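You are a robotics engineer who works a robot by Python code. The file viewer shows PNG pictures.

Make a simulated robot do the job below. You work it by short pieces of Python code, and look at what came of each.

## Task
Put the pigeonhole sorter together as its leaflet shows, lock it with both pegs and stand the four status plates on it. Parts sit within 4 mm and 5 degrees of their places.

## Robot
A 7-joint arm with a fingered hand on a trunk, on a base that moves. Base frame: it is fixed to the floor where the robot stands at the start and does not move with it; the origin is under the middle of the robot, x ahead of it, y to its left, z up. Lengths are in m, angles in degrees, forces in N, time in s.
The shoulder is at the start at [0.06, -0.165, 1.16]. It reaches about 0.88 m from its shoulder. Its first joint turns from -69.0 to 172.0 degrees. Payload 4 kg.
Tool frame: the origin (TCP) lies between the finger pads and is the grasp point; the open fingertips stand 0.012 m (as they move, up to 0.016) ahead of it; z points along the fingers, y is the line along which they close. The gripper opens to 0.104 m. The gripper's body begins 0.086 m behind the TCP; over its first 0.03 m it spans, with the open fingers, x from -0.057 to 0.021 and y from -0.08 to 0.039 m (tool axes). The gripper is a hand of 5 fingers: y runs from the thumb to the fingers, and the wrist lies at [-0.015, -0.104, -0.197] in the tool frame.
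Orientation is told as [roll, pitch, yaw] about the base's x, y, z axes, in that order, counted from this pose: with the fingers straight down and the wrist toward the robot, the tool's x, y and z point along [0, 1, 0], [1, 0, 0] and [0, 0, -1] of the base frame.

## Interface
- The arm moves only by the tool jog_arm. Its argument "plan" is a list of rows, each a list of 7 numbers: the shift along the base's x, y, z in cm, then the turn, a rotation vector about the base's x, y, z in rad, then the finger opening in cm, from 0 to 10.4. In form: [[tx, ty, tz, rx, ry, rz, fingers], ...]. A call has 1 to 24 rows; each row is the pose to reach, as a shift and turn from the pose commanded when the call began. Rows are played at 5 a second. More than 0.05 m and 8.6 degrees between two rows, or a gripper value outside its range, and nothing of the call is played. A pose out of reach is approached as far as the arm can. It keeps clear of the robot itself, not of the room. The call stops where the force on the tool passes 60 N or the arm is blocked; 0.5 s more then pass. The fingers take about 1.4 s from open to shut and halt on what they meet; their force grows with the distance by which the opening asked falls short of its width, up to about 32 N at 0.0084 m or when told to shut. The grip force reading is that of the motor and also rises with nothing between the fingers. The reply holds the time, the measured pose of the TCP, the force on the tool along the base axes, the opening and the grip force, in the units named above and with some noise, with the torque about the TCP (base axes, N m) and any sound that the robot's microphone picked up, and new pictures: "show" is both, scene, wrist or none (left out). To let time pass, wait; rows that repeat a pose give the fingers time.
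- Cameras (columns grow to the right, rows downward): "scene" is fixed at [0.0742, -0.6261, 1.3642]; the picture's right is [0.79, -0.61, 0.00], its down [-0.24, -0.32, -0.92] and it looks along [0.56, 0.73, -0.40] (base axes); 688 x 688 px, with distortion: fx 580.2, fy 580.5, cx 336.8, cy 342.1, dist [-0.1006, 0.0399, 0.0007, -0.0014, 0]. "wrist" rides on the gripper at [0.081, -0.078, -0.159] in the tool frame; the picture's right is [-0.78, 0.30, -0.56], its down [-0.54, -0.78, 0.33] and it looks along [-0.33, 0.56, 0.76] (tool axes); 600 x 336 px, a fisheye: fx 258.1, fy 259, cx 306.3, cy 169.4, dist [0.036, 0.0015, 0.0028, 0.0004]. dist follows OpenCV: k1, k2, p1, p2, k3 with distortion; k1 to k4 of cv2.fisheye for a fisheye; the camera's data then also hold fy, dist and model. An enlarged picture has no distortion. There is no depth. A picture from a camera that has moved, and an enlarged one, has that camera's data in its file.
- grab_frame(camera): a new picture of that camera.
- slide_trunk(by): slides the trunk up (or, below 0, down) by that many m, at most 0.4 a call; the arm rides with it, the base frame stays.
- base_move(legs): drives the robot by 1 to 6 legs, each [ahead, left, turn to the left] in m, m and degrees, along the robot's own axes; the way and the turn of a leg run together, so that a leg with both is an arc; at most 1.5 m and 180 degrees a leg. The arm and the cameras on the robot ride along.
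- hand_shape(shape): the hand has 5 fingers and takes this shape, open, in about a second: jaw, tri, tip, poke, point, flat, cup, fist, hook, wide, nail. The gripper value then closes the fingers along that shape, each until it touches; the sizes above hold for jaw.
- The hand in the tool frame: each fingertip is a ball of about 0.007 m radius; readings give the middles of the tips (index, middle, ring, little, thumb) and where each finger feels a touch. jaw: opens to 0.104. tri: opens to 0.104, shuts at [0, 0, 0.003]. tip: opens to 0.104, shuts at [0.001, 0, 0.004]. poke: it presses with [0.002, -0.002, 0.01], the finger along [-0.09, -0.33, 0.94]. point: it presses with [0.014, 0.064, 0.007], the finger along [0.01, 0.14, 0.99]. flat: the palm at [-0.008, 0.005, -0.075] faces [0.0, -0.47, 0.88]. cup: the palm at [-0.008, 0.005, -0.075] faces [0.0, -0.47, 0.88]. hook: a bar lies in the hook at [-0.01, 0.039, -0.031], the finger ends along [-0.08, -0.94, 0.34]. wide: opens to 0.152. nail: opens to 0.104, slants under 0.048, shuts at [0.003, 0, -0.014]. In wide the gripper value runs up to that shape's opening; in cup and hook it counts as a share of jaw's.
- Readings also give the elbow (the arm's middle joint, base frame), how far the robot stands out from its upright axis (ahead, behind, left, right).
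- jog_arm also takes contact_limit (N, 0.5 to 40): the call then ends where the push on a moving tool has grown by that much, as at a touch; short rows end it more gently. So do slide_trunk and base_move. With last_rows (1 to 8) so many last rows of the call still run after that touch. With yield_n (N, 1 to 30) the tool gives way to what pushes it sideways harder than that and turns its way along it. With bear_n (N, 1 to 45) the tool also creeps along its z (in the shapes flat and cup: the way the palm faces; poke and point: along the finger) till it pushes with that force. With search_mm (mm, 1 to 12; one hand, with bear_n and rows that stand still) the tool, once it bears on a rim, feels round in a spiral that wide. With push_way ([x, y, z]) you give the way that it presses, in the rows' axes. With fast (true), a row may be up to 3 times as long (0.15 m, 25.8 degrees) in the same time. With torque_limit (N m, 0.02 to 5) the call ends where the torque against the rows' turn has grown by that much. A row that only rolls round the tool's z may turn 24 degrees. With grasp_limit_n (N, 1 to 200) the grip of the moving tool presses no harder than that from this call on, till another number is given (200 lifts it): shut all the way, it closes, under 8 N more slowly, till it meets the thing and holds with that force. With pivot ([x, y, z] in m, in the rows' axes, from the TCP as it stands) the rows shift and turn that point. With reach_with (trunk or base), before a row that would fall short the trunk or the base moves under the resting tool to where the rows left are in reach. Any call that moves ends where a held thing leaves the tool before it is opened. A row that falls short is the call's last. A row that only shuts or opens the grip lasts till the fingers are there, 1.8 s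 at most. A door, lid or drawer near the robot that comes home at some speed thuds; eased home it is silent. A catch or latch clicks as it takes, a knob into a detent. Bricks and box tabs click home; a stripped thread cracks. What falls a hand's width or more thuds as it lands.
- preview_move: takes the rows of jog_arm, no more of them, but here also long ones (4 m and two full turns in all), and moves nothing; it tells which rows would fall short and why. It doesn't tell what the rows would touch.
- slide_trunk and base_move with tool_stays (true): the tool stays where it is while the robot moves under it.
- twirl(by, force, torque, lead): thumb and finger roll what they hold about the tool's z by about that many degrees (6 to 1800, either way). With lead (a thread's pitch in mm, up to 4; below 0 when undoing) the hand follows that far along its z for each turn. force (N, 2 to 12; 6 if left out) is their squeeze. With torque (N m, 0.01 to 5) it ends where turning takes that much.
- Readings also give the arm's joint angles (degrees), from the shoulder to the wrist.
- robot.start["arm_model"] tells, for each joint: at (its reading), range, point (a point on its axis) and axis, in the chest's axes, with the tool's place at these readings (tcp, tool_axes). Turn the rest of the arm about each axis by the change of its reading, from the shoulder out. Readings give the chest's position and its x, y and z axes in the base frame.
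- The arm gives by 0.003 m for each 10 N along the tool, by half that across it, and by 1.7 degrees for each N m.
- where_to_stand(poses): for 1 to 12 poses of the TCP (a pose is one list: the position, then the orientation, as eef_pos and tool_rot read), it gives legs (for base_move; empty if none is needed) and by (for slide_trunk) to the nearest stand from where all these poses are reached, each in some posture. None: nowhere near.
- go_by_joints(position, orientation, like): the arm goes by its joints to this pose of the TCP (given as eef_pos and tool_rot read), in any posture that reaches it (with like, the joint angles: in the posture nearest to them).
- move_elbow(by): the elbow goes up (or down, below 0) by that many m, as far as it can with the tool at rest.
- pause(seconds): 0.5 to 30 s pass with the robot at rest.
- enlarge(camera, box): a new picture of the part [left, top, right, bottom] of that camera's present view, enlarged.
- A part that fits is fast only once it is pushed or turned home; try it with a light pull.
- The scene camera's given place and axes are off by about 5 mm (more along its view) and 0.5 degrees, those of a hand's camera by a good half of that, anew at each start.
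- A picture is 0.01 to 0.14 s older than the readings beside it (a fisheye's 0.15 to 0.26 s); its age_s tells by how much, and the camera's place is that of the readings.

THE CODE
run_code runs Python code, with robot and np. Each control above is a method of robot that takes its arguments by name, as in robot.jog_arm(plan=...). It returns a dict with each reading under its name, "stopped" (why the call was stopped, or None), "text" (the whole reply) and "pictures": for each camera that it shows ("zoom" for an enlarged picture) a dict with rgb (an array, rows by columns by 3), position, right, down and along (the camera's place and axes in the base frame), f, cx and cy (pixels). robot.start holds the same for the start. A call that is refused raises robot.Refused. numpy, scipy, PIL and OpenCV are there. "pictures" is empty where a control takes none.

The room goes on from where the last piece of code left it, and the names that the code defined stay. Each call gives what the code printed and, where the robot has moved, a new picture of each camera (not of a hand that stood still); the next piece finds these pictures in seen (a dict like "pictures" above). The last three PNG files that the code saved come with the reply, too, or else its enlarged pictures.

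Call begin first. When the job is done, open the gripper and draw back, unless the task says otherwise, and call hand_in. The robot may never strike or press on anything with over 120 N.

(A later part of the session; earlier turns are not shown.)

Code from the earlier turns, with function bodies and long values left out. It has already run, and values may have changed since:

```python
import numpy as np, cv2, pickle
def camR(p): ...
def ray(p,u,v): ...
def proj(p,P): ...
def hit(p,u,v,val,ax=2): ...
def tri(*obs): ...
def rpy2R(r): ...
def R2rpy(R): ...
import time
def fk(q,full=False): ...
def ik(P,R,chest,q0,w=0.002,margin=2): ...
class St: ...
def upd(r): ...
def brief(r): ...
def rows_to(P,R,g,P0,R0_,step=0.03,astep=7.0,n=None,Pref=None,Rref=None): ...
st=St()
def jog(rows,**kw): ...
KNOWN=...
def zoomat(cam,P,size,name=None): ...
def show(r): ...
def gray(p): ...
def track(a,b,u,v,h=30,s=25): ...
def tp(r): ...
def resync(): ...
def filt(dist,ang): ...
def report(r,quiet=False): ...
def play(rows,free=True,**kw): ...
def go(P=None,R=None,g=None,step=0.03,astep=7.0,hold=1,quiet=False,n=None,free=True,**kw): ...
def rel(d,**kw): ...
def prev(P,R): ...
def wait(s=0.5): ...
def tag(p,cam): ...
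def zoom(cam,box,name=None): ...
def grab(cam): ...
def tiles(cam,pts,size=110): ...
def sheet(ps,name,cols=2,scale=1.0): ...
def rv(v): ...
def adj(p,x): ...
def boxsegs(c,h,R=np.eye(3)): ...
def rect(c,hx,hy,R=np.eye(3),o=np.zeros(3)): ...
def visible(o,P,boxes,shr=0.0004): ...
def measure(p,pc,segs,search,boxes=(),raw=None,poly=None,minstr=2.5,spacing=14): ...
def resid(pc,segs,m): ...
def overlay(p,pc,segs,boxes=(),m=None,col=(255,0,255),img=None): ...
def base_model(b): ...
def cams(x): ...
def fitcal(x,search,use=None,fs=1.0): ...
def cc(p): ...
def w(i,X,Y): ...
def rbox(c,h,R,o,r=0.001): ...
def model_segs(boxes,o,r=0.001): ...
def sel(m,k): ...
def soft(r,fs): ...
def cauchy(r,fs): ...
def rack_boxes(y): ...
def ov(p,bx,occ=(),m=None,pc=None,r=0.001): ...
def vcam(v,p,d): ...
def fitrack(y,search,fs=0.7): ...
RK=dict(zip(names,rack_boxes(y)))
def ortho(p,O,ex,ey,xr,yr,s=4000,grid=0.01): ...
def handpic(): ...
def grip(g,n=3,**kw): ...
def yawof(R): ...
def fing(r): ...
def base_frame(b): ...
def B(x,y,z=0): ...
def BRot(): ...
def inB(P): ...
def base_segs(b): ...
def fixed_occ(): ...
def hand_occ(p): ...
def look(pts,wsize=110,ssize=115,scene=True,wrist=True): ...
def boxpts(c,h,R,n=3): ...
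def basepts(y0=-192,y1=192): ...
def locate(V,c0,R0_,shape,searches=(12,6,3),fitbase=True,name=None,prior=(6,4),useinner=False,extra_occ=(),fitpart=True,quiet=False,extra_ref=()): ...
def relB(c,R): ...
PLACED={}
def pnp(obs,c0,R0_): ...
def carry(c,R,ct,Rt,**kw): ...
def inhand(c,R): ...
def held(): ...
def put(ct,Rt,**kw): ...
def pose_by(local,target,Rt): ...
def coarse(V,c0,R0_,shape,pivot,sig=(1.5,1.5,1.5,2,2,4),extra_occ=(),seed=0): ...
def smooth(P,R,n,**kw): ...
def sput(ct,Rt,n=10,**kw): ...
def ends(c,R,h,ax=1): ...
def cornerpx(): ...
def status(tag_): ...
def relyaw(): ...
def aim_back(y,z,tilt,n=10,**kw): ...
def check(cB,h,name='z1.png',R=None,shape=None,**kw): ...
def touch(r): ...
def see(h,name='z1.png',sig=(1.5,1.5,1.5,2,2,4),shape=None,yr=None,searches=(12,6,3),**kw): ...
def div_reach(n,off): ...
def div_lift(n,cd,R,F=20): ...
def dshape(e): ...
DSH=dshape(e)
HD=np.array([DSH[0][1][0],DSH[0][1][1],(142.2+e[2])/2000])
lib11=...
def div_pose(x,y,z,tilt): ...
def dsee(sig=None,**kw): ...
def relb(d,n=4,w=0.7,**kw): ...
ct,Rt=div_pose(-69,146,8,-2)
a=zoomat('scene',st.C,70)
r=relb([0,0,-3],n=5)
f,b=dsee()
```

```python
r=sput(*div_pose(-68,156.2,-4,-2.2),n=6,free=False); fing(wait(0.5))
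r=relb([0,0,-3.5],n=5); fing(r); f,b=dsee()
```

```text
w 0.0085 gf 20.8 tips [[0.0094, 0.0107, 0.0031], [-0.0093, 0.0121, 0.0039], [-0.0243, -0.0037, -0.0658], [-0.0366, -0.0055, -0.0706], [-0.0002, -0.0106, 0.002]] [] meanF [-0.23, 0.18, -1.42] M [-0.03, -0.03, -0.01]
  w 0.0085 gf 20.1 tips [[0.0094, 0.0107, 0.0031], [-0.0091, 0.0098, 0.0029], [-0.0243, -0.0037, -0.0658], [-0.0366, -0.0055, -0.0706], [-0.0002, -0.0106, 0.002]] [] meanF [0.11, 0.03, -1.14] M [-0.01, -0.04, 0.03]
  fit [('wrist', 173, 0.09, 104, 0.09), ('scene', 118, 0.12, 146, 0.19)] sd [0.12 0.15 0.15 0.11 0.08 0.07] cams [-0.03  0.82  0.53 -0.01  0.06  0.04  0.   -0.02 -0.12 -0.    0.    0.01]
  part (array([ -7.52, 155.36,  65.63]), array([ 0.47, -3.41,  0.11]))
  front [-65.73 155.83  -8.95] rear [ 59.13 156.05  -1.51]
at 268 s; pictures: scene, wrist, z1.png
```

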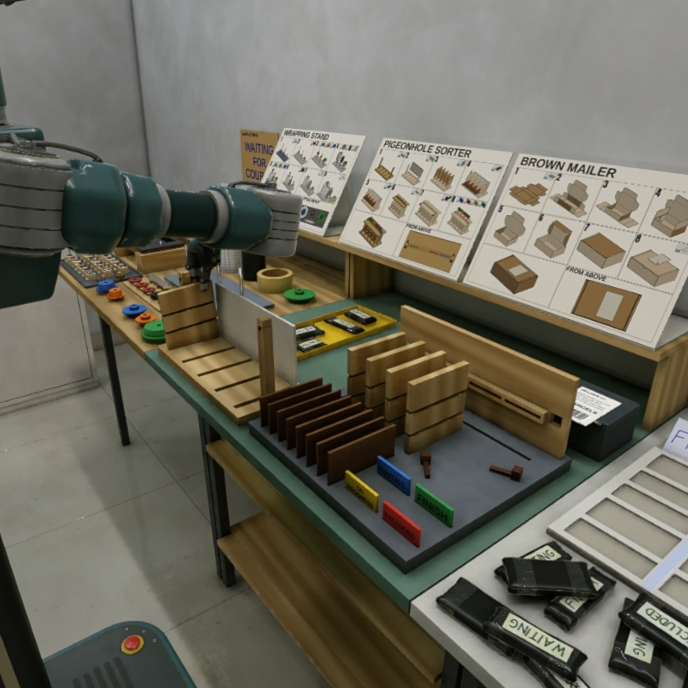

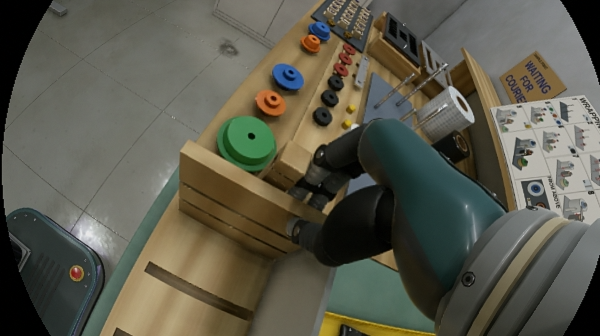

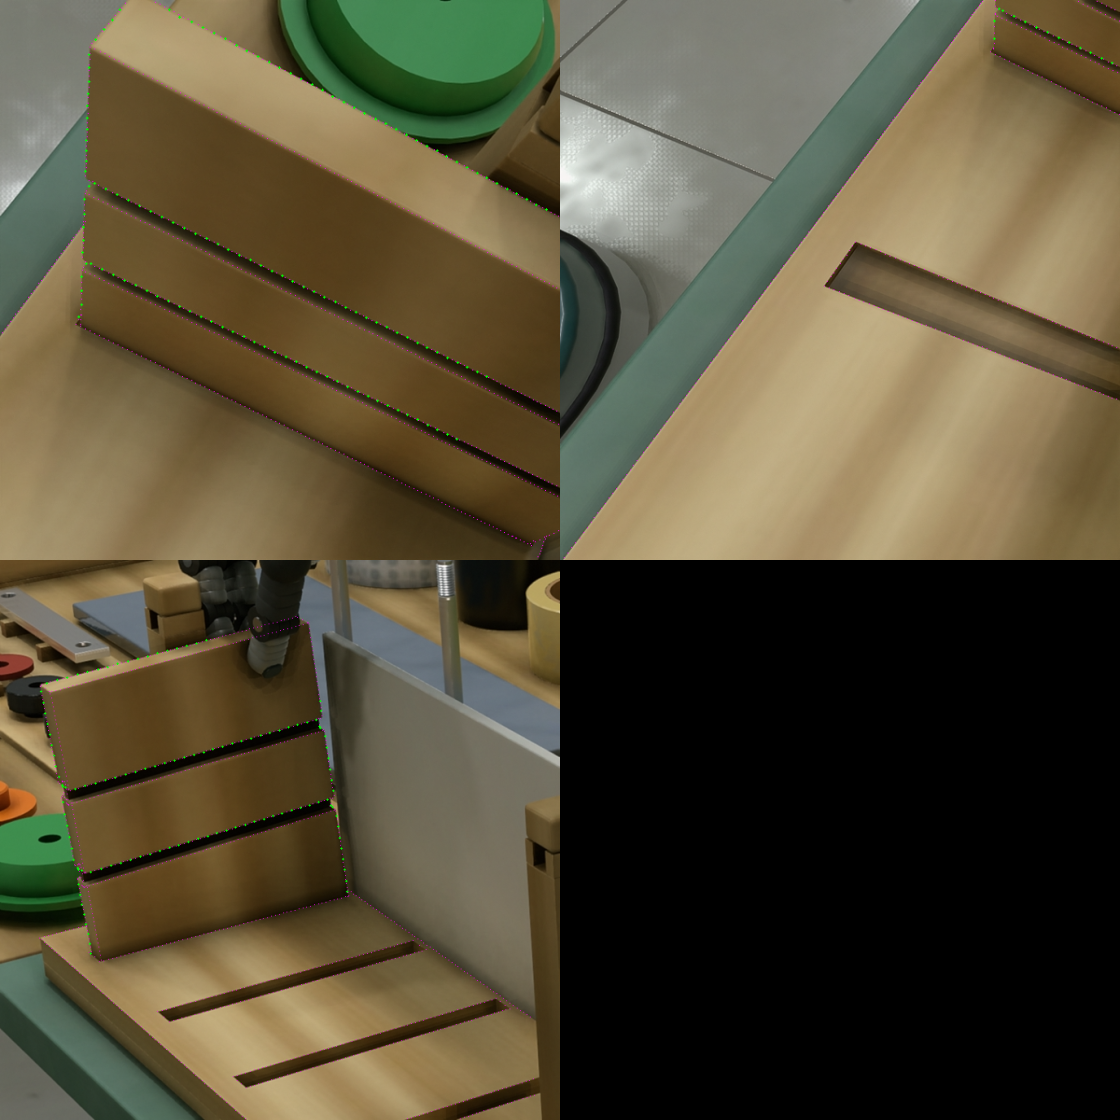

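```python
lib12 = r'''
def seat(F=1.5,n=8,d=1.0):
    for i in range(n):
        r=relb([0,0,-d],n=2,w=0.5)
        if r['mean force'][2]>F: break
    print('  seated after',i+1,r['mean force']); return r['mean force'][2]>F
def div_release(k):
    relb([0,0,0.6],n=2,w=0); grip(0.016,n=2); grip(0.026,n=2)
    r=rel([0,0,0.075],step=0.01,quiet=True,contact_limit=5); assert not r['stopped']; wait()
    c,R=check((-4,78*k,59),HD,shape=DSH)
    PLACED['d%d'%k]=((-4,78*k,59),(62.5,6,71)); return c,R
'''
open('lib12.py','w').write(lib12); exec(lib12)
r=sput(*div_pose(-66.5,156,-9.5,-0.3),n=8,free=False); fing(wait(0.5))
ok=seat(); f,b=dsee(name=None)
if ok and f[2]<-10.5 and b[2]<-10.5: div_release(2)
```

```text
w 0.0085 gf 19.6 tips [[0.0083, 0.0111, 0.0041], [-0.0091, 0.0098, 0.0029], [-0.0243, -0.0037, -0.0658], [-0.0366, -0.0055, -0.0706], [-0.0002, -0.0106, 0.002]] [] meanF [0.34, 0.22, -1.63] M [0.01, -0.05, 0.02]
  seated after 3 [0.72, 0.23, 2.62]
  fit [('wrist', 156, 0.07, 100, 0.11), ('scene', 114, 0.12, 172, 0.21)] sd [0.11 0.15 0.14 0.12 0.08 0.08] cams [-0.37 -0.12 -0.2   0.01  0.08 -0.06 -0.04 -0.12  0.01 -0.    0.01  0.  ]
  part (array([ -4.42, 155.95,  59.01]), array([ 0.2, -0. ,  0.3]))
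  front [-66.96 155.87 -11.98] rear [ 58.12 156.53 -11.98]
  fit [('wrist', 198, 0.13, 120, 0.08), ('scene', 125, 0.12, 174, 0.2)] sd [0.12 0.13 0.14 0.11 0.08 0.07] cams [-0.27 -0.06  0.4   0.01  0.05  0.02 -0.08 -0.11 -0.01 -0.    0.    0.  ]
  placed (array([ -4.47, 156.06,  59.05]), array([ 0.06, -0.03,  0.17])) top 130.04
at 281 s; pictures: scene, wrist, z1.png
```

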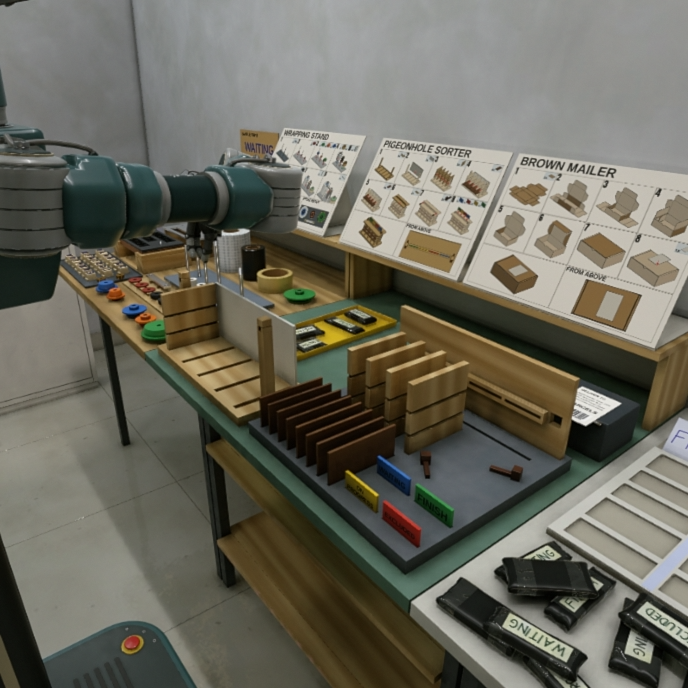

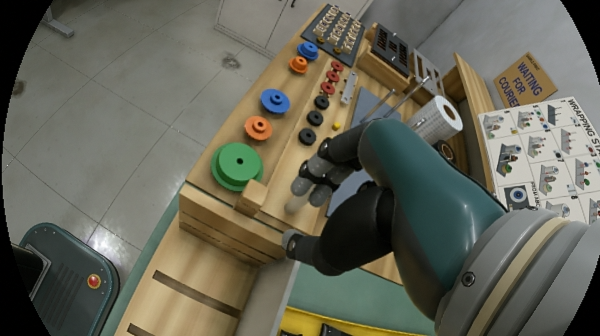

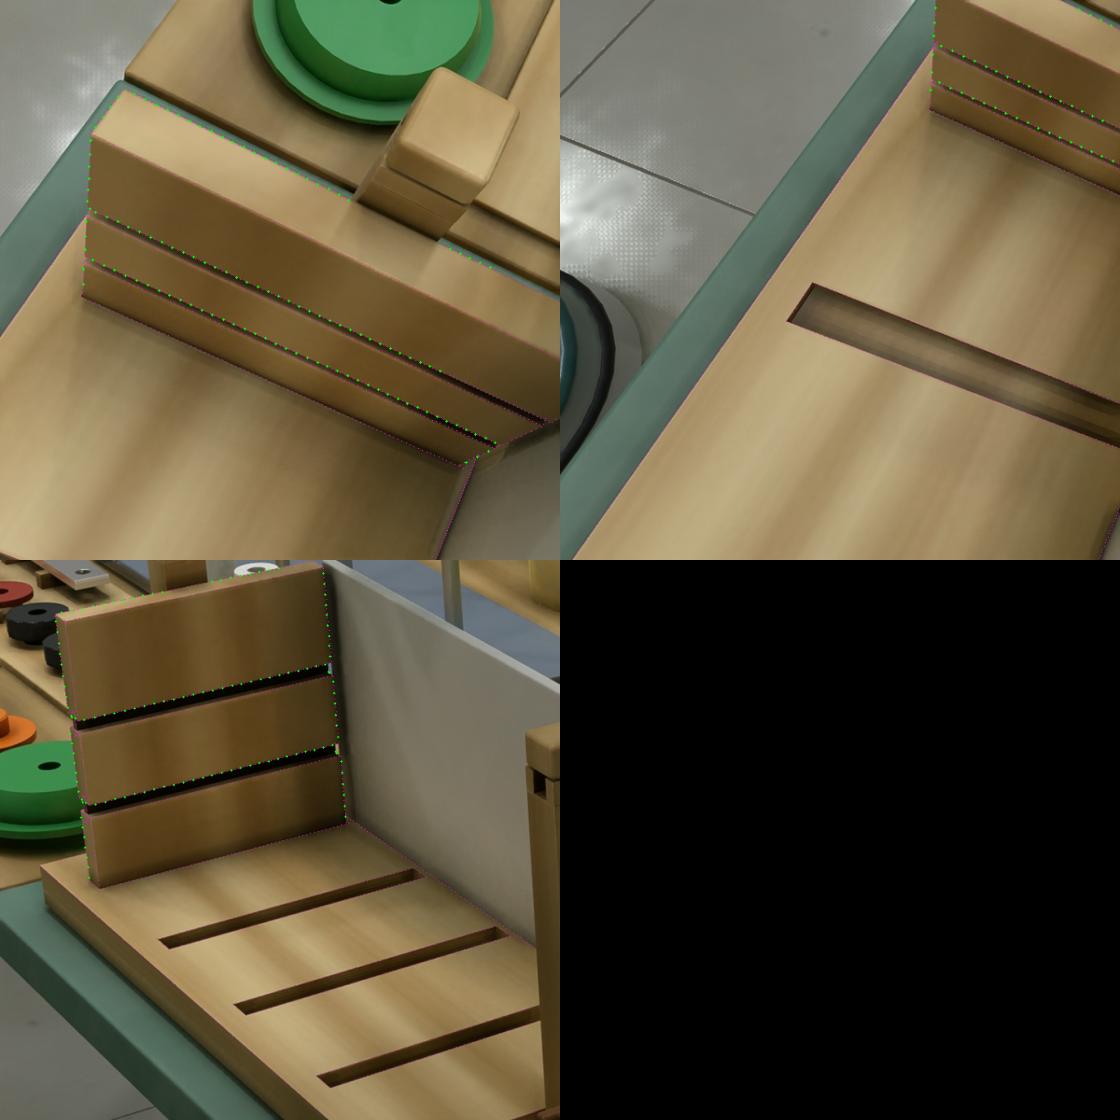

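```python
def div_lift(n,cd,R,g=0.0,F=20):
    grip(0.017,n=2); grip(g,n=3,grasp_limit_n=F); r=wait(0.5); fing(r); print(touch(r)); inhand(cd,R)
    r=rel([0,0,0.020],step=0.003,free=False,quiet=True); r=wait(0.5); print('  F',r['mean force']); assert not r['stopped'] and r['mean force'][2]>-4
    RK.pop(n)
    r=rel([0,0,0.175],step=0.015,quiet=True); assert not r['stopped']
def div_hover(k,dy=0,dx=-14):
    ct,Rt=div_pose(-66.5+dx,78*k+dy,15,-2); c,R=held()
    put([ct[0],ct[1],c[2]],Rt,step=0.02,quiet=True); put(ct+[0,0,0.03],Rt,step=0.015,quiet=True)
    r=put(ct,Rt,step=0.006,contact_limit=3,quiet=True); assert not r['stopped']; wait(1)
def jitter(n=6):
    P=held()[0]+held()[1]@(HD*[-1,0,1]); p0=zoomat('wrist',P,60); uv=proj(cc(p0),P)[0].astype(int); uv=np.clip(uv,110,490); out=[]
    for i in range(n):
        wait(0.5); p=zoomat('wrist',P,60); out.append(np.r_[track(p0,p,*uv,h=50,s=50)[0],st.r['grip_force']])
    print(np.array(out).round(1).tolist())
cd,Rd=div_reach('d2',0.0); div_lift('d2',cd,Rd,g=0.0075,F=200); div_hover(1)
f,b=dsee(sig=(2,2,2,2,2,3),name=None); jitter(8); f,b=dsee()
```

```text
t 288.9 P [0.7009, 0.0631, 0.9442] rpy [-0.3, 0.0, 88.7] F [-0.3, 0.7, -0.3] M [0.02, 0.01, 0.0] w 0.0272 gf 0.0 q [72.2, 45.9, -79.6, 75.0, 112.8, -67.4, -68.8]   
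  w 0.0103 gf 12.2 tips [[0.0093, 0.0111, 0.0029], [-0.0098, 0.0112, 0.0037], [-0.0249, -0.0048, -0.065], [-0.0366, -0.0053, -0.0701], [0.0006, -0.0111, 0.002]] [] meanF [-0.06, 0.06, 0.32] M [-0.02, -0.03, 0.01]
['touch: [[0.0093, 0.0063, 0.0035], [-0.0091, 0.0057, 0.0037], -, -, [0.0002, -0.0057, 0.0017]]']
  F [0.13, 0.36, -1.13]
t 305.8 P [0.533, 0.4443, 1.005] rpy [-2.0, -0.2, 89.3] F [-0.2, -0.6, -0.4] M [0.01, -0.02, -0.01] w 0.0058 gf 9.1 q [84.3, 9.4, -93.7, 98.9, 80.7, -49.1, 1.4] STOP: stopped in row 10: the held thing left the tool; the commanded pose is now the measured one 
    ['stopped in row 10: the held thing left the tool; the commanded pose is now the measured one']
  coarse (array([-23.43,  80.75,  83.65]), array([ 1.14, -0.99, -1.88])) 0.36
  fit [('wrist', 161, 0.38, 127, 0.05), ('scene', 20, 0.66, 232, 0.13)] sd [0.18 0.26 0.33 0.13 0.15 0.13] cams [ 0.16  0.47  0.24 -0.   -0.08 -0.01 -0.   -0.1  -0.03  0.    0.   -0.02]
  part (array([-22.57,  81.42,  81.9 ]), array([ 1.66, -0.58, -1.99]))
  front [-84.31  85.64  10.34] rear [40.69 81.29 11.55]
[[0.20000000298023224, 0.20000000298023224, 0.10000000149011612], [0.6000000238418579, 0.699999988079071, 0.10000000149011612], [0.6000000238418579, 0.6000000238418579, 0.0], [0.4000000059604645, 1.100000023841858, 0.0], [0.5, 0.5, 0.0], [0.6000000238418579, 0.699999988079071, 0.10000000149011612], [0.0, 0.6000000238418579, 0.10000000149011612], [0.20000000298023224, 0.8999999761581421, 0.20000000298023224]]
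  fit [('wrist', 149, 0.36, 125, 0.14), ('scene', 18, 0.32, 149, 0.2)] sd [0.19 0.26 0.33 0.13 0.16 0.14] cams [ 0.57  0.38  0.11  0.01 -0.04 -0.04 -0.07 -0.11  0.12 -0.    0.   -0.  ]
  part (array([-22.34,  82.24,  81.43]), array([ 1.52, -0.52, -2.  ]))
  front [-84.16  86.3    9.93] rear [40.84 81.92 11.02]
at 313 s; pictures: scene, wrist, z1.png
```

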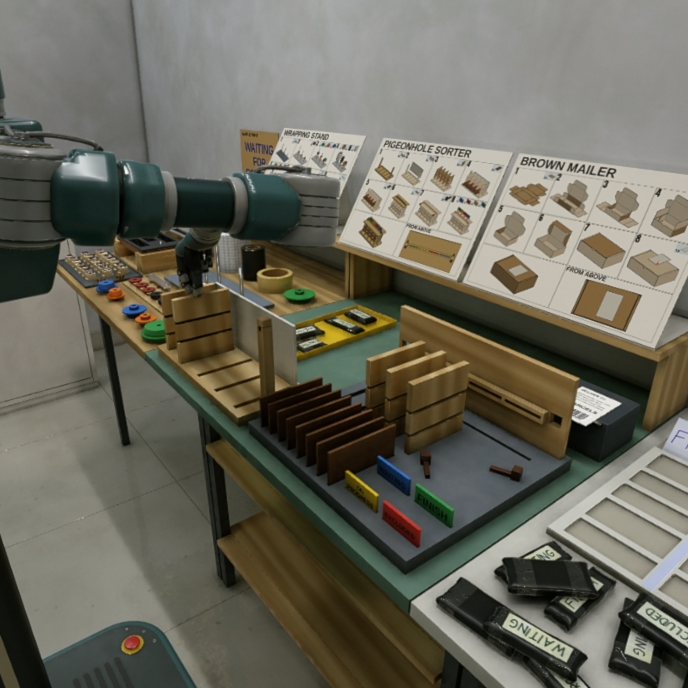

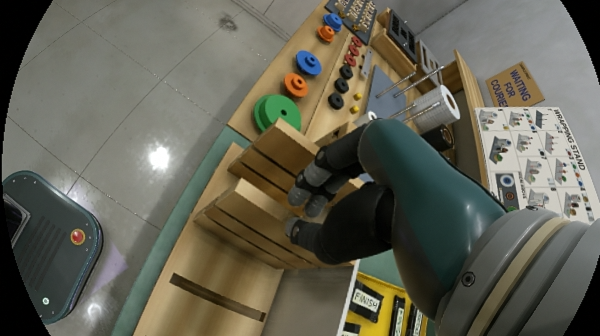

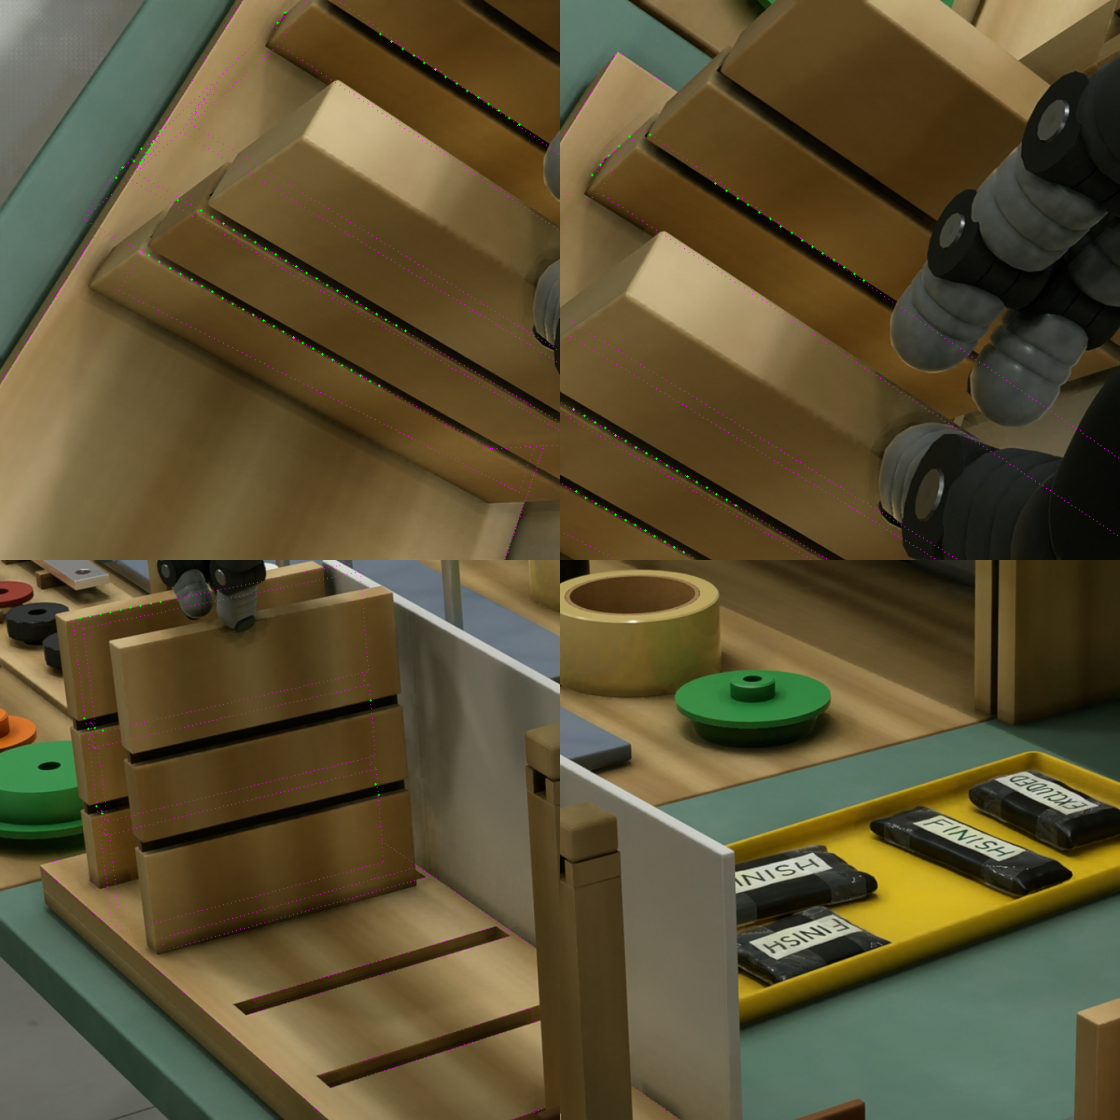

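```python
MISHAPS=['back panel swung in tip pinch (may have brushed a post), stood on base and regripped','divider 2 slipped from the grip, fell ~4 cm onto base, stayed upright']
for t in st.log[-9:]: print([l for l in t.split('\n') if l.split(':')[0] in('t','eef_pos','grip_width','grip_force','touch') or l.split(':')[0] not in KNOWN])
rel([0,0,0.03],step=0.01,quiet=True); grip(0.03,n=2); wait()
c0=B(-10,66,71); V=look(np.r_[boxpts(c0,HD,BRot()),basepts(-80,192)])
c,R=coarse(V,c0,BRot(),DSH,c0,sig=(6,6,1,.5,.5,4)); print(relB(c,R),coarse.q)
c,R=locate(V,c,R,DSH,name='z1.png'); print(relB(c,R),ends(c,R,HD,0))
```

```text
['t: 287.1', 'eef_pos: [0.6975, 0.0647, 0.978]', 'grip_width: 0.0272', 'grip_force: 0.1']
['t: 288.9', 'eef_pos: [0.7009, 0.0631, 0.9442]', 'grip_width: 0.0272', 'grip_force: 0.0']
['t: 290.3', 'eef_pos: [0.7008, 0.063, 0.9445]', 'grip_width: 0.0157', 'grip_force: 0.2']
['t: 291.8', 'eef_pos: [0.701, 0.063, 0.9445]', 'grip_width: 0.0091', 'grip_force: 9.9', 'touch: [[0.0087, 0.0062, 0.004], [-0.0084, 0.0067, 0.0044], -, -, [0.0003, -0.0054, 0.0021]]']
['t: 294.5', 'eef_pos: [0.7013, 0.0634, 0.9632]', 'grip_width: 0.0094', 'grip_force: 8.7', 'touch: [[0.0085, 0.0074, 0.0041], [-0.0086, 0.0069, 0.0044], -, -, [0.0005, -0.0056, 0.0034]]']
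['t: 298.1', 'eef_pos: [0.7011, 0.0635, 1.1374]', 'grip_width: 0.0094', 'grip_force: 7.8', 'touch: [[0.009, 0.0058, 0.0036], [-0.0091, 0.0061, 0.0035], -, -, [0.0001, -0.0059, 0.002]]']
['t: 303.0', 'eef_pos: [0.5347, 0.4465, 1.1385]', 'grip_width: 0.0072', 'grip_force: 2.7', 'touch: [[0.0089, 0.0062, 0.004], [-0.0095, 0.0059, 0.0043], -, -, [0.0003, -0.0068, 0.0033]]']
['t: 305.8', 'eef_pos: [0.533, 0.4443, 1.005]', 'grip_width: 0.0058', 'grip_force: 9.1', 'stopped in row 10: the held thing left the tool; the commanded pose is now the measured one']
['t: 307.6', 'eef_pos: [0.5326, 0.4457, 0.9741]', 'grip_width: 0.0072', 'grip_force: 0.0', 'touch: [-, -, -, -, [0.0, -0.0095, 0.0094]]']
(array([-10.76,  75.2 ,  71.37]), array([ 0.6 , -0.19, -2.23])) 0.7815524596526723
  fit [('wrist', 304, 0.33, 207, 0.12), ('scene', 247, 0.14, 262, 0.13)] sd [0.1  0.13 0.11 0.09 0.06 0.07] cams [-0.51 -0.17 -0.31  0.14  0.14  0.01 -0.07  0.05  0.33 -0.01  0.01 -0.01]
(array([-11.27,  72.94,  70.97]), array([ 0.06, -0.05, -1.81])) (array([51.3 , 71.03,  0.04]), array([-73.71,  74.98,  -0.07]))
at 315 s; pictures: scene, wrist, z1.png
```

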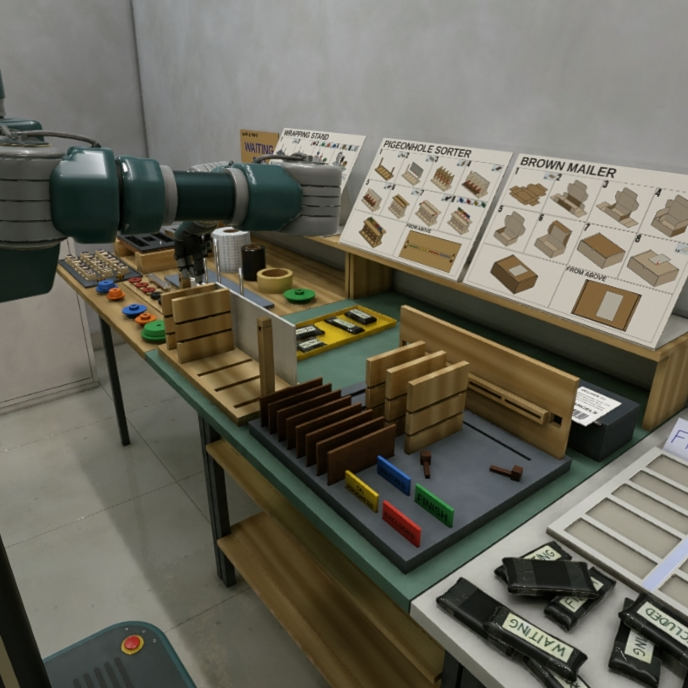

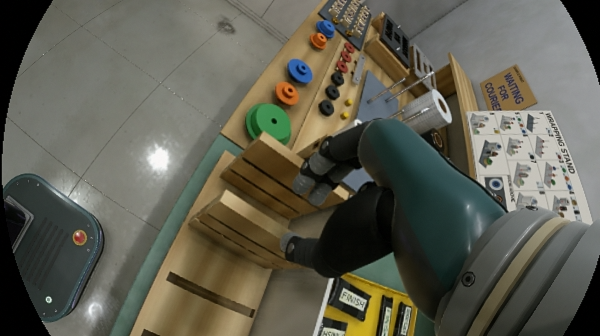

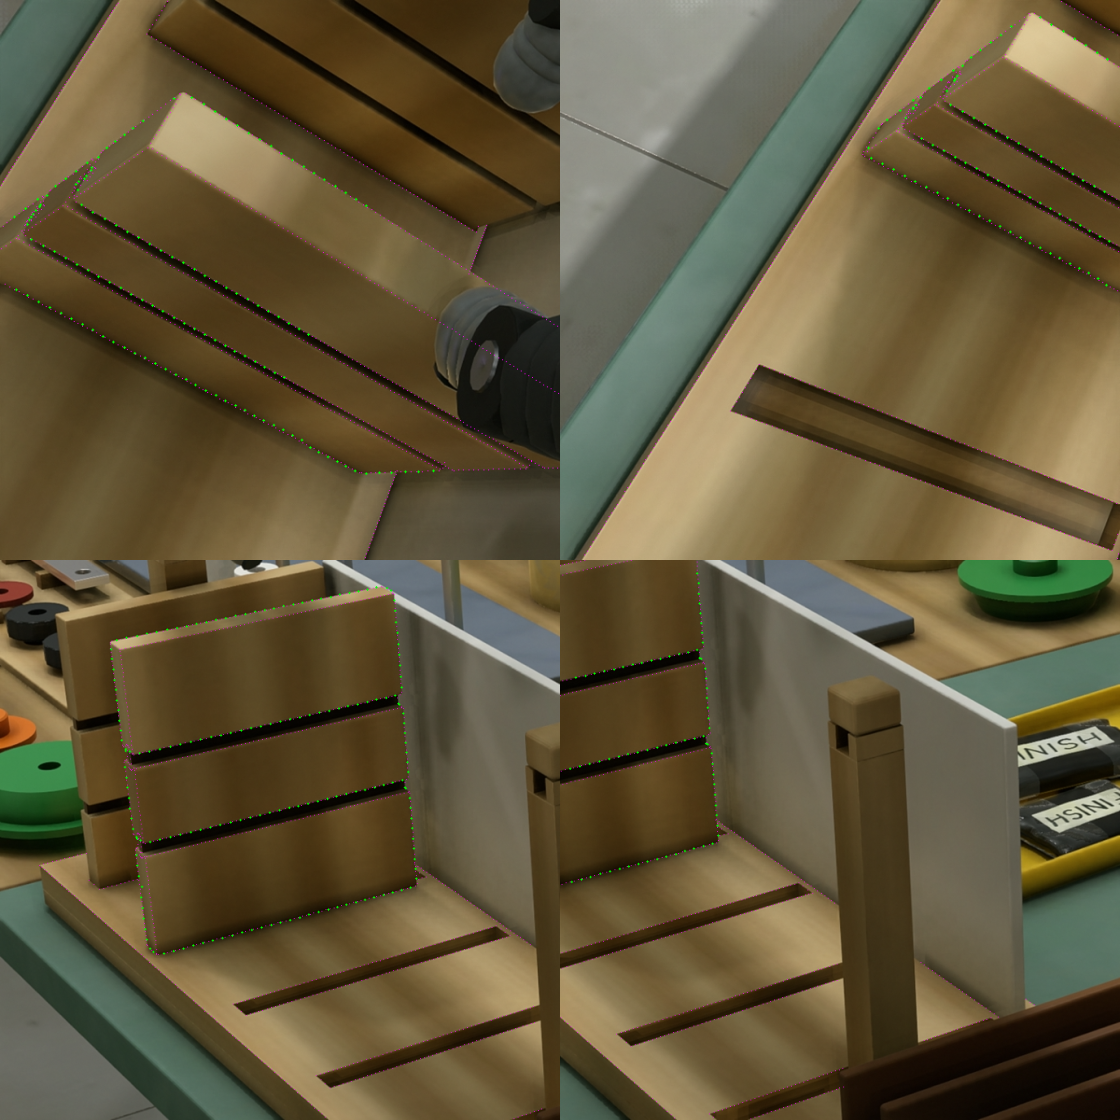

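```python
class Halt(Exception): pass
_play=play
def play(rows,free=True,**kw):
    r=_play(rows,free=free,**kw)
    if r['stopped'] and ('left the tool' in r['stopped'] or 'contact_limit' not in kw): report(r); raise Halt(r['stopped'])
    return r
cd,Rd=c.copy(),rv([0,0,yawof(R)])
Pg=cd+[0,0,HD[2]-0.012]; Rg=Rd@rpy2R([0,0,90])
go(Pg+[0,0,0.035],Rg,step=0.01,quiet=True); r=go(Pg,Rg,step=0.006,contact_limit=3); assert not r['stopped']
grip(0.017,n=2); grip(0,n=3,grasp_limit_n=16); r=wait(0.5); fing(r); print(touch(r)); inhand(cd,Rd)
relb([0,0,8],n=6); f,b=dsee(sig=(1,1,1,2,2,3),name=None); jitter(6); f,b=dsee()
```

```text
t 318.1 P [0.544, 0.4384, 0.9545] rpy [-0.1, 0.2, 87.8] F [-0.1, 0.5, -0.2] M [-0.03, 0.02, 0.01] w 0.0306 gf 0.0 q [78.9, 9.5, -96.0, 94.3, 79.4, -46.4, -1.9]   
  w 0.0044 gf 16.5 tips [[0.0087, 0.0092, 0.0057], [-0.009, 0.0091, 0.0035], [-0.0252, -0.0073, -0.0634], [-0.0355, -0.0068, -0.0692], [-0.0001, -0.0119, 0.003]] [] meanF [-0.41, 0.21, 0.05] M [0.01, 0.03, -0.03]
['touch: [[0.0088, 0.0052, 0.0054], [-0.0092, 0.0043, 0.0042], -, -, [0.0, -0.0076, 0.0033]]']
  coarse (array([-9.92, 70.86, 80.58]), array([-1.39, -0.92, -0.15])) 0.8
  fit [('wrist', 216, 0.06, 138, 0.07), ('scene', 155, 0.12, 155, 0.16)] sd [0.1  0.16 0.12 0.09 0.07 0.08] cams [-0.49 -0.26  0.55  0.    0.07  0.05 -0.12 -0.13  0.3  -0.    0.01  0.  ]
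  part (array([-10.03,  69.51,  78.97]), array([-1.21, -1.07, -2.62]))
  front [-71.2   70.82   6.81] rear [53.72 65.13  9.2 ]
[[0.10000000149011612, -0.10000000149011612, 15.5], [-1.5, -0.8999999761581421, 16.200000762939453], [-2.0, -1.2000000476837158, 15.899999618530273], [-2.0, -1.100000023841858, 16.0], [-2.0, -1.2000000476837158, 16.200000762939453], [-2.0, -1.2000000476837158, 15.899999618530273]]
  fit [('wrist', 242, 0.07, 169, 0.09), ('scene', 155, 0.11, 175, 0.15)] sd [0.1  0.15 0.12 0.09 0.07 0.08] cams [-0.44 -0.18  0.69 -0.01  0.07  0.04 -0.11 -0.1   0.31 -0.    0.01 -0.  ]
  part (array([-10.14,  69.52,  78.92]), array([-1.2 , -1.12, -3.11]))
  front [-71.24  71.38   6.71] rear [53.63 64.62  9.21]
at 327 s; pictures: scene, wrist, z1.png
```

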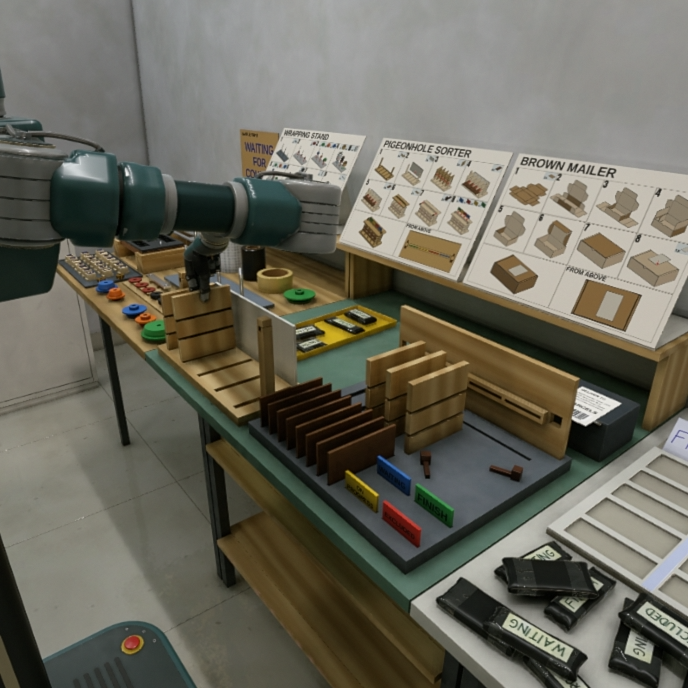

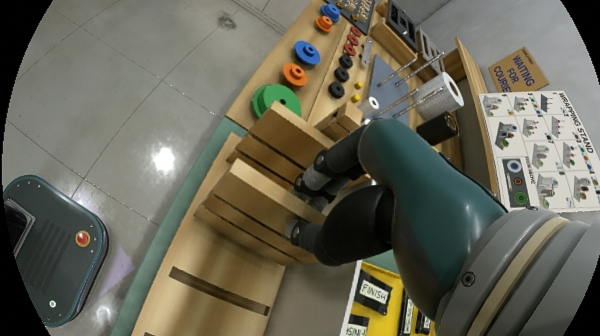

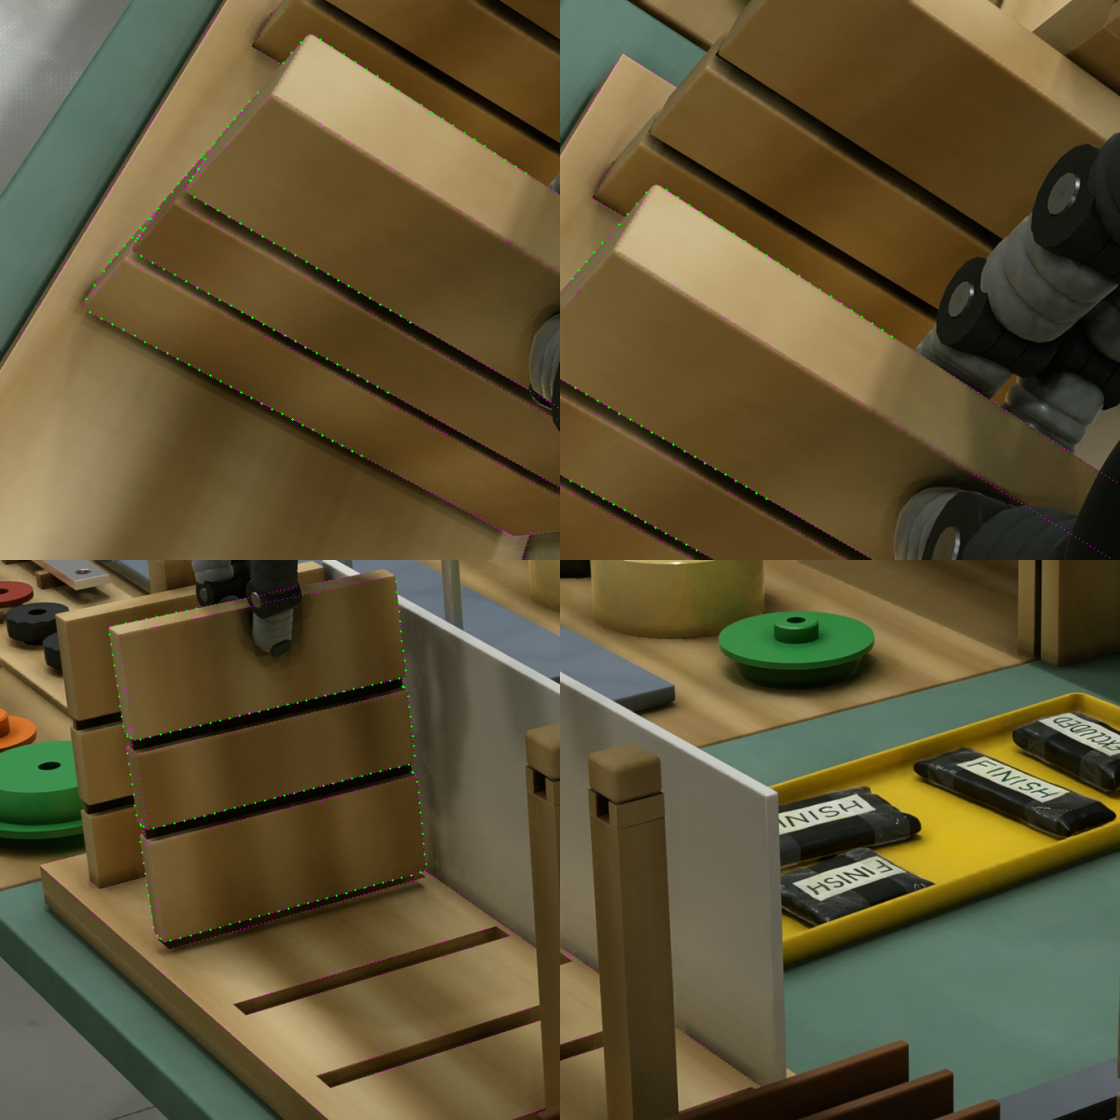

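```python
lib13 = r'''
class Halt(Exception): pass
def dsee(sig=None,name='z1.png',**kw):
    c,R=see(HD,shape=DSH,sig=sig,name=name,quiet=True,**kw); a,b=ends(c,R,HD,0); print('   front',b,'rear',a,'F',st.r.get('mean force'),'q',locate.q)
    if locate.q[0]>0.6 or locate.q[1]<80: raise Halt('bad fit')
    return b,a
def div_insert(k):
    Y=78*k
    for it in range(5):
        sput(*div_pose(-65,Y,2.0 if it else 3.5,-2.2),n=7,free=False); wait(0.8); f,b=dsee(sig=(1,1,1,1,1,1.5) if it==0 else None)
        if abs(f[1]-Y)<0.8 and abs(b[1]-Y)<1.5 and -66.3<f[0]<-63 and f[2]<3.5: break
    for it in range(4):
        relb([0,np.clip(Y-f[1],-1,1)*0.7,-(f[2]+2.5)],n=5); f,b=dsee()
        if f[2]<-1.2: break
        relb([0,0,3.5],n=3,w=0.5); f,b=dsee()
        if abs(f[1]-Y)>1 or not -66.3<f[0]<-63: sput(*div_pose(-65,Y,1.5,-2.2),n=5,free=False); wait(0.8); f,b=dsee()
    else: raise Halt('corner not in')
    sput(*div_pose(-67.6,Y,-3,-2.2),n=6,free=False)
    for it in range(4):
        relb([0,0,-3.5 if it==0 else -1.5],n=5); f,b=dsee()
        if b[2]<-1.0: break
        if st.r['mean force'][2]>1: relb([0,0,1.5],n=2,w=0)
        c,R=held(); relb([-0.5,np.clip(Y-b[1],-1,1)*0.6,0],n=3,w=0)
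    else: raise Halt('rear not in')
    sput(*div_pose(-66.5,Y,-9.5,-0.3),n=8,free=False); ok=seat(); f,b=dsee()
    if not(ok and f[2]<-11 and b[2]<-11): raise Halt('not seated')
    div_release(k)
'''
open('lib13.py','w').write(lib13); exec(lib13)
s=open('lib10.py').read().replace("    locate.cams=","    _a=np.concatenate([a for a,b in rs(x)]); locate.q=(round(float(np.median(abs(_a))),2) if len(_a) else 9,len(_a))\n    locate.cams=")
open('lib10.py','w').write(s); exec(s)
t=time.time(); div_insert(1); print(time.time()-t)
```

```text
coarse (array([-6.25, 79.39, 77.26]), array([ 0.73, -2.39, -1.73])) 0.82
  part (array([-4.99, 78.79, 77.31]), array([ 0.87, -2.74, -1.3 ]))
   front [-64.03  81.27   3.44] rear [60.87 78.39  9.39] F [-0.1, -0.1, -1.39] q (0.12, 374)
  part (array([-5.62, 78.14, 75.03]), array([ 0.04, -2.23,  0.47]))
   front [-65.35  77.69   1.66] rear [59.63 78.72  6.54] F [-0.01, -0.12, -1.2] q (0.42, 349)
  part (array([-6.73, 78.44, 71.46]), array([0.81, 0.13, 2.31]))
   front [-69.4   76.92   0.6 ] rear [55.58 81.96  0.35] F [0.94, 0.05, 1.76] q (0.42, 338)
  part (array([-4.99, 79.32, 73.48]), array([ 1.19, -1.08,  2.29]))
   front [-66.16  78.33   1.32] rear [58.8  83.3   3.73] F [0.43, 0.13, -1.35] q (0.08, 358)
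  part (array([-5.7 , 77.73, 71.79]), array([ 1.39, -0.51,  2.56]))
   front [-67.59  76.68   0.24] rear [57.36 82.25  1.41] F [0.73, -0.07, 1.72] q (0.32, 295)
  part (array([-5.94, 79.57, 72.99]), array([ 1.21, -1.07,  2.49]))
   front [-67.11  78.4    0.83] rear [57.83 83.8   3.23] F [0.03, 0.29, -1.45] q (0.09, 363)
  part (array([-7.31, 77.44, 75.68]), array([-0.36, -0.7 , -0.21]))
   front [-68.98  77.22   3.94] rear [56.08 76.76  5.47] F [0.08, 0.07, -1.39] q (0.08, 343)
  part (array([-8.61, 77.83, 70.29]), array([-0.01,  0.71,  0.35]))
   front [-72.02  77.43   0.09] rear [53.04 78.19 -1.46] F [1.11, -0.25, 1.56] q (0.1, 354)
  part (array([-7.91, 78.33, 72.54]), array([-0.31, -0.54, -0.21]))
   front [-69.78  78.16   0.97] rear [55.29 77.72  2.14] F [0.26, -0.04, -1.27] q (0.1, 364)
  part (array([-4.62, 78.35, 75.12]), array([ 0.48, -2.68, -0.9 ]))
   front [-63.75  79.93   1.29] rear [61.18 77.93  7.14] F [-0.14, 0.03, -1.25] q (0.1, 372)
  part (array([-5.23, 76.93, 71.43]), array([ 0.59, -2.43, -0.43]))
   front [-64.69  78.13  -2.14] rear [60.27 77.17  3.17] F [-0.09, -0.2, -1.27] q (0.1, 347)
  part (array([-7.22, 78.7 , 66.27]), array([-0.31, -2.48, -0.02]))
   front [-66.63  78.33  -7.36] rear [58.33 78.3  -1.94] F [0.0, -0.53, -1.37] q (0.06, 285)
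  seated after 4 [2.03, -0.06, 2.44]
  part (array([-4.05, 78.1 , 59.11]), array([ 0.01, -0.09,  0.26]))
   front [-66.48  77.82 -11.98] rear [ 58.59  78.39 -11.79] F [2.03, -0.06, 2.44] q (0.09, 271)
  fit [('wrist', 176, 0.1, 218, 0.09), ('scene', 140, 0.15, 135, 0.16)] sd [0.1  0.13 0.14 0.1  0.08 0.08] cams [ 0.84  0.12 -0.8   0.01 -0.05  0.11 -0.12 -0.11  0.21 -0.    0.   -0.01]
  placed (array([-4.09, 78.17, 59.04]), array([ 0.01, -0.05,  0.25])) top 130.03
249.12328815460205
at 366 s; pictures: scene, wrist, z1.png
```

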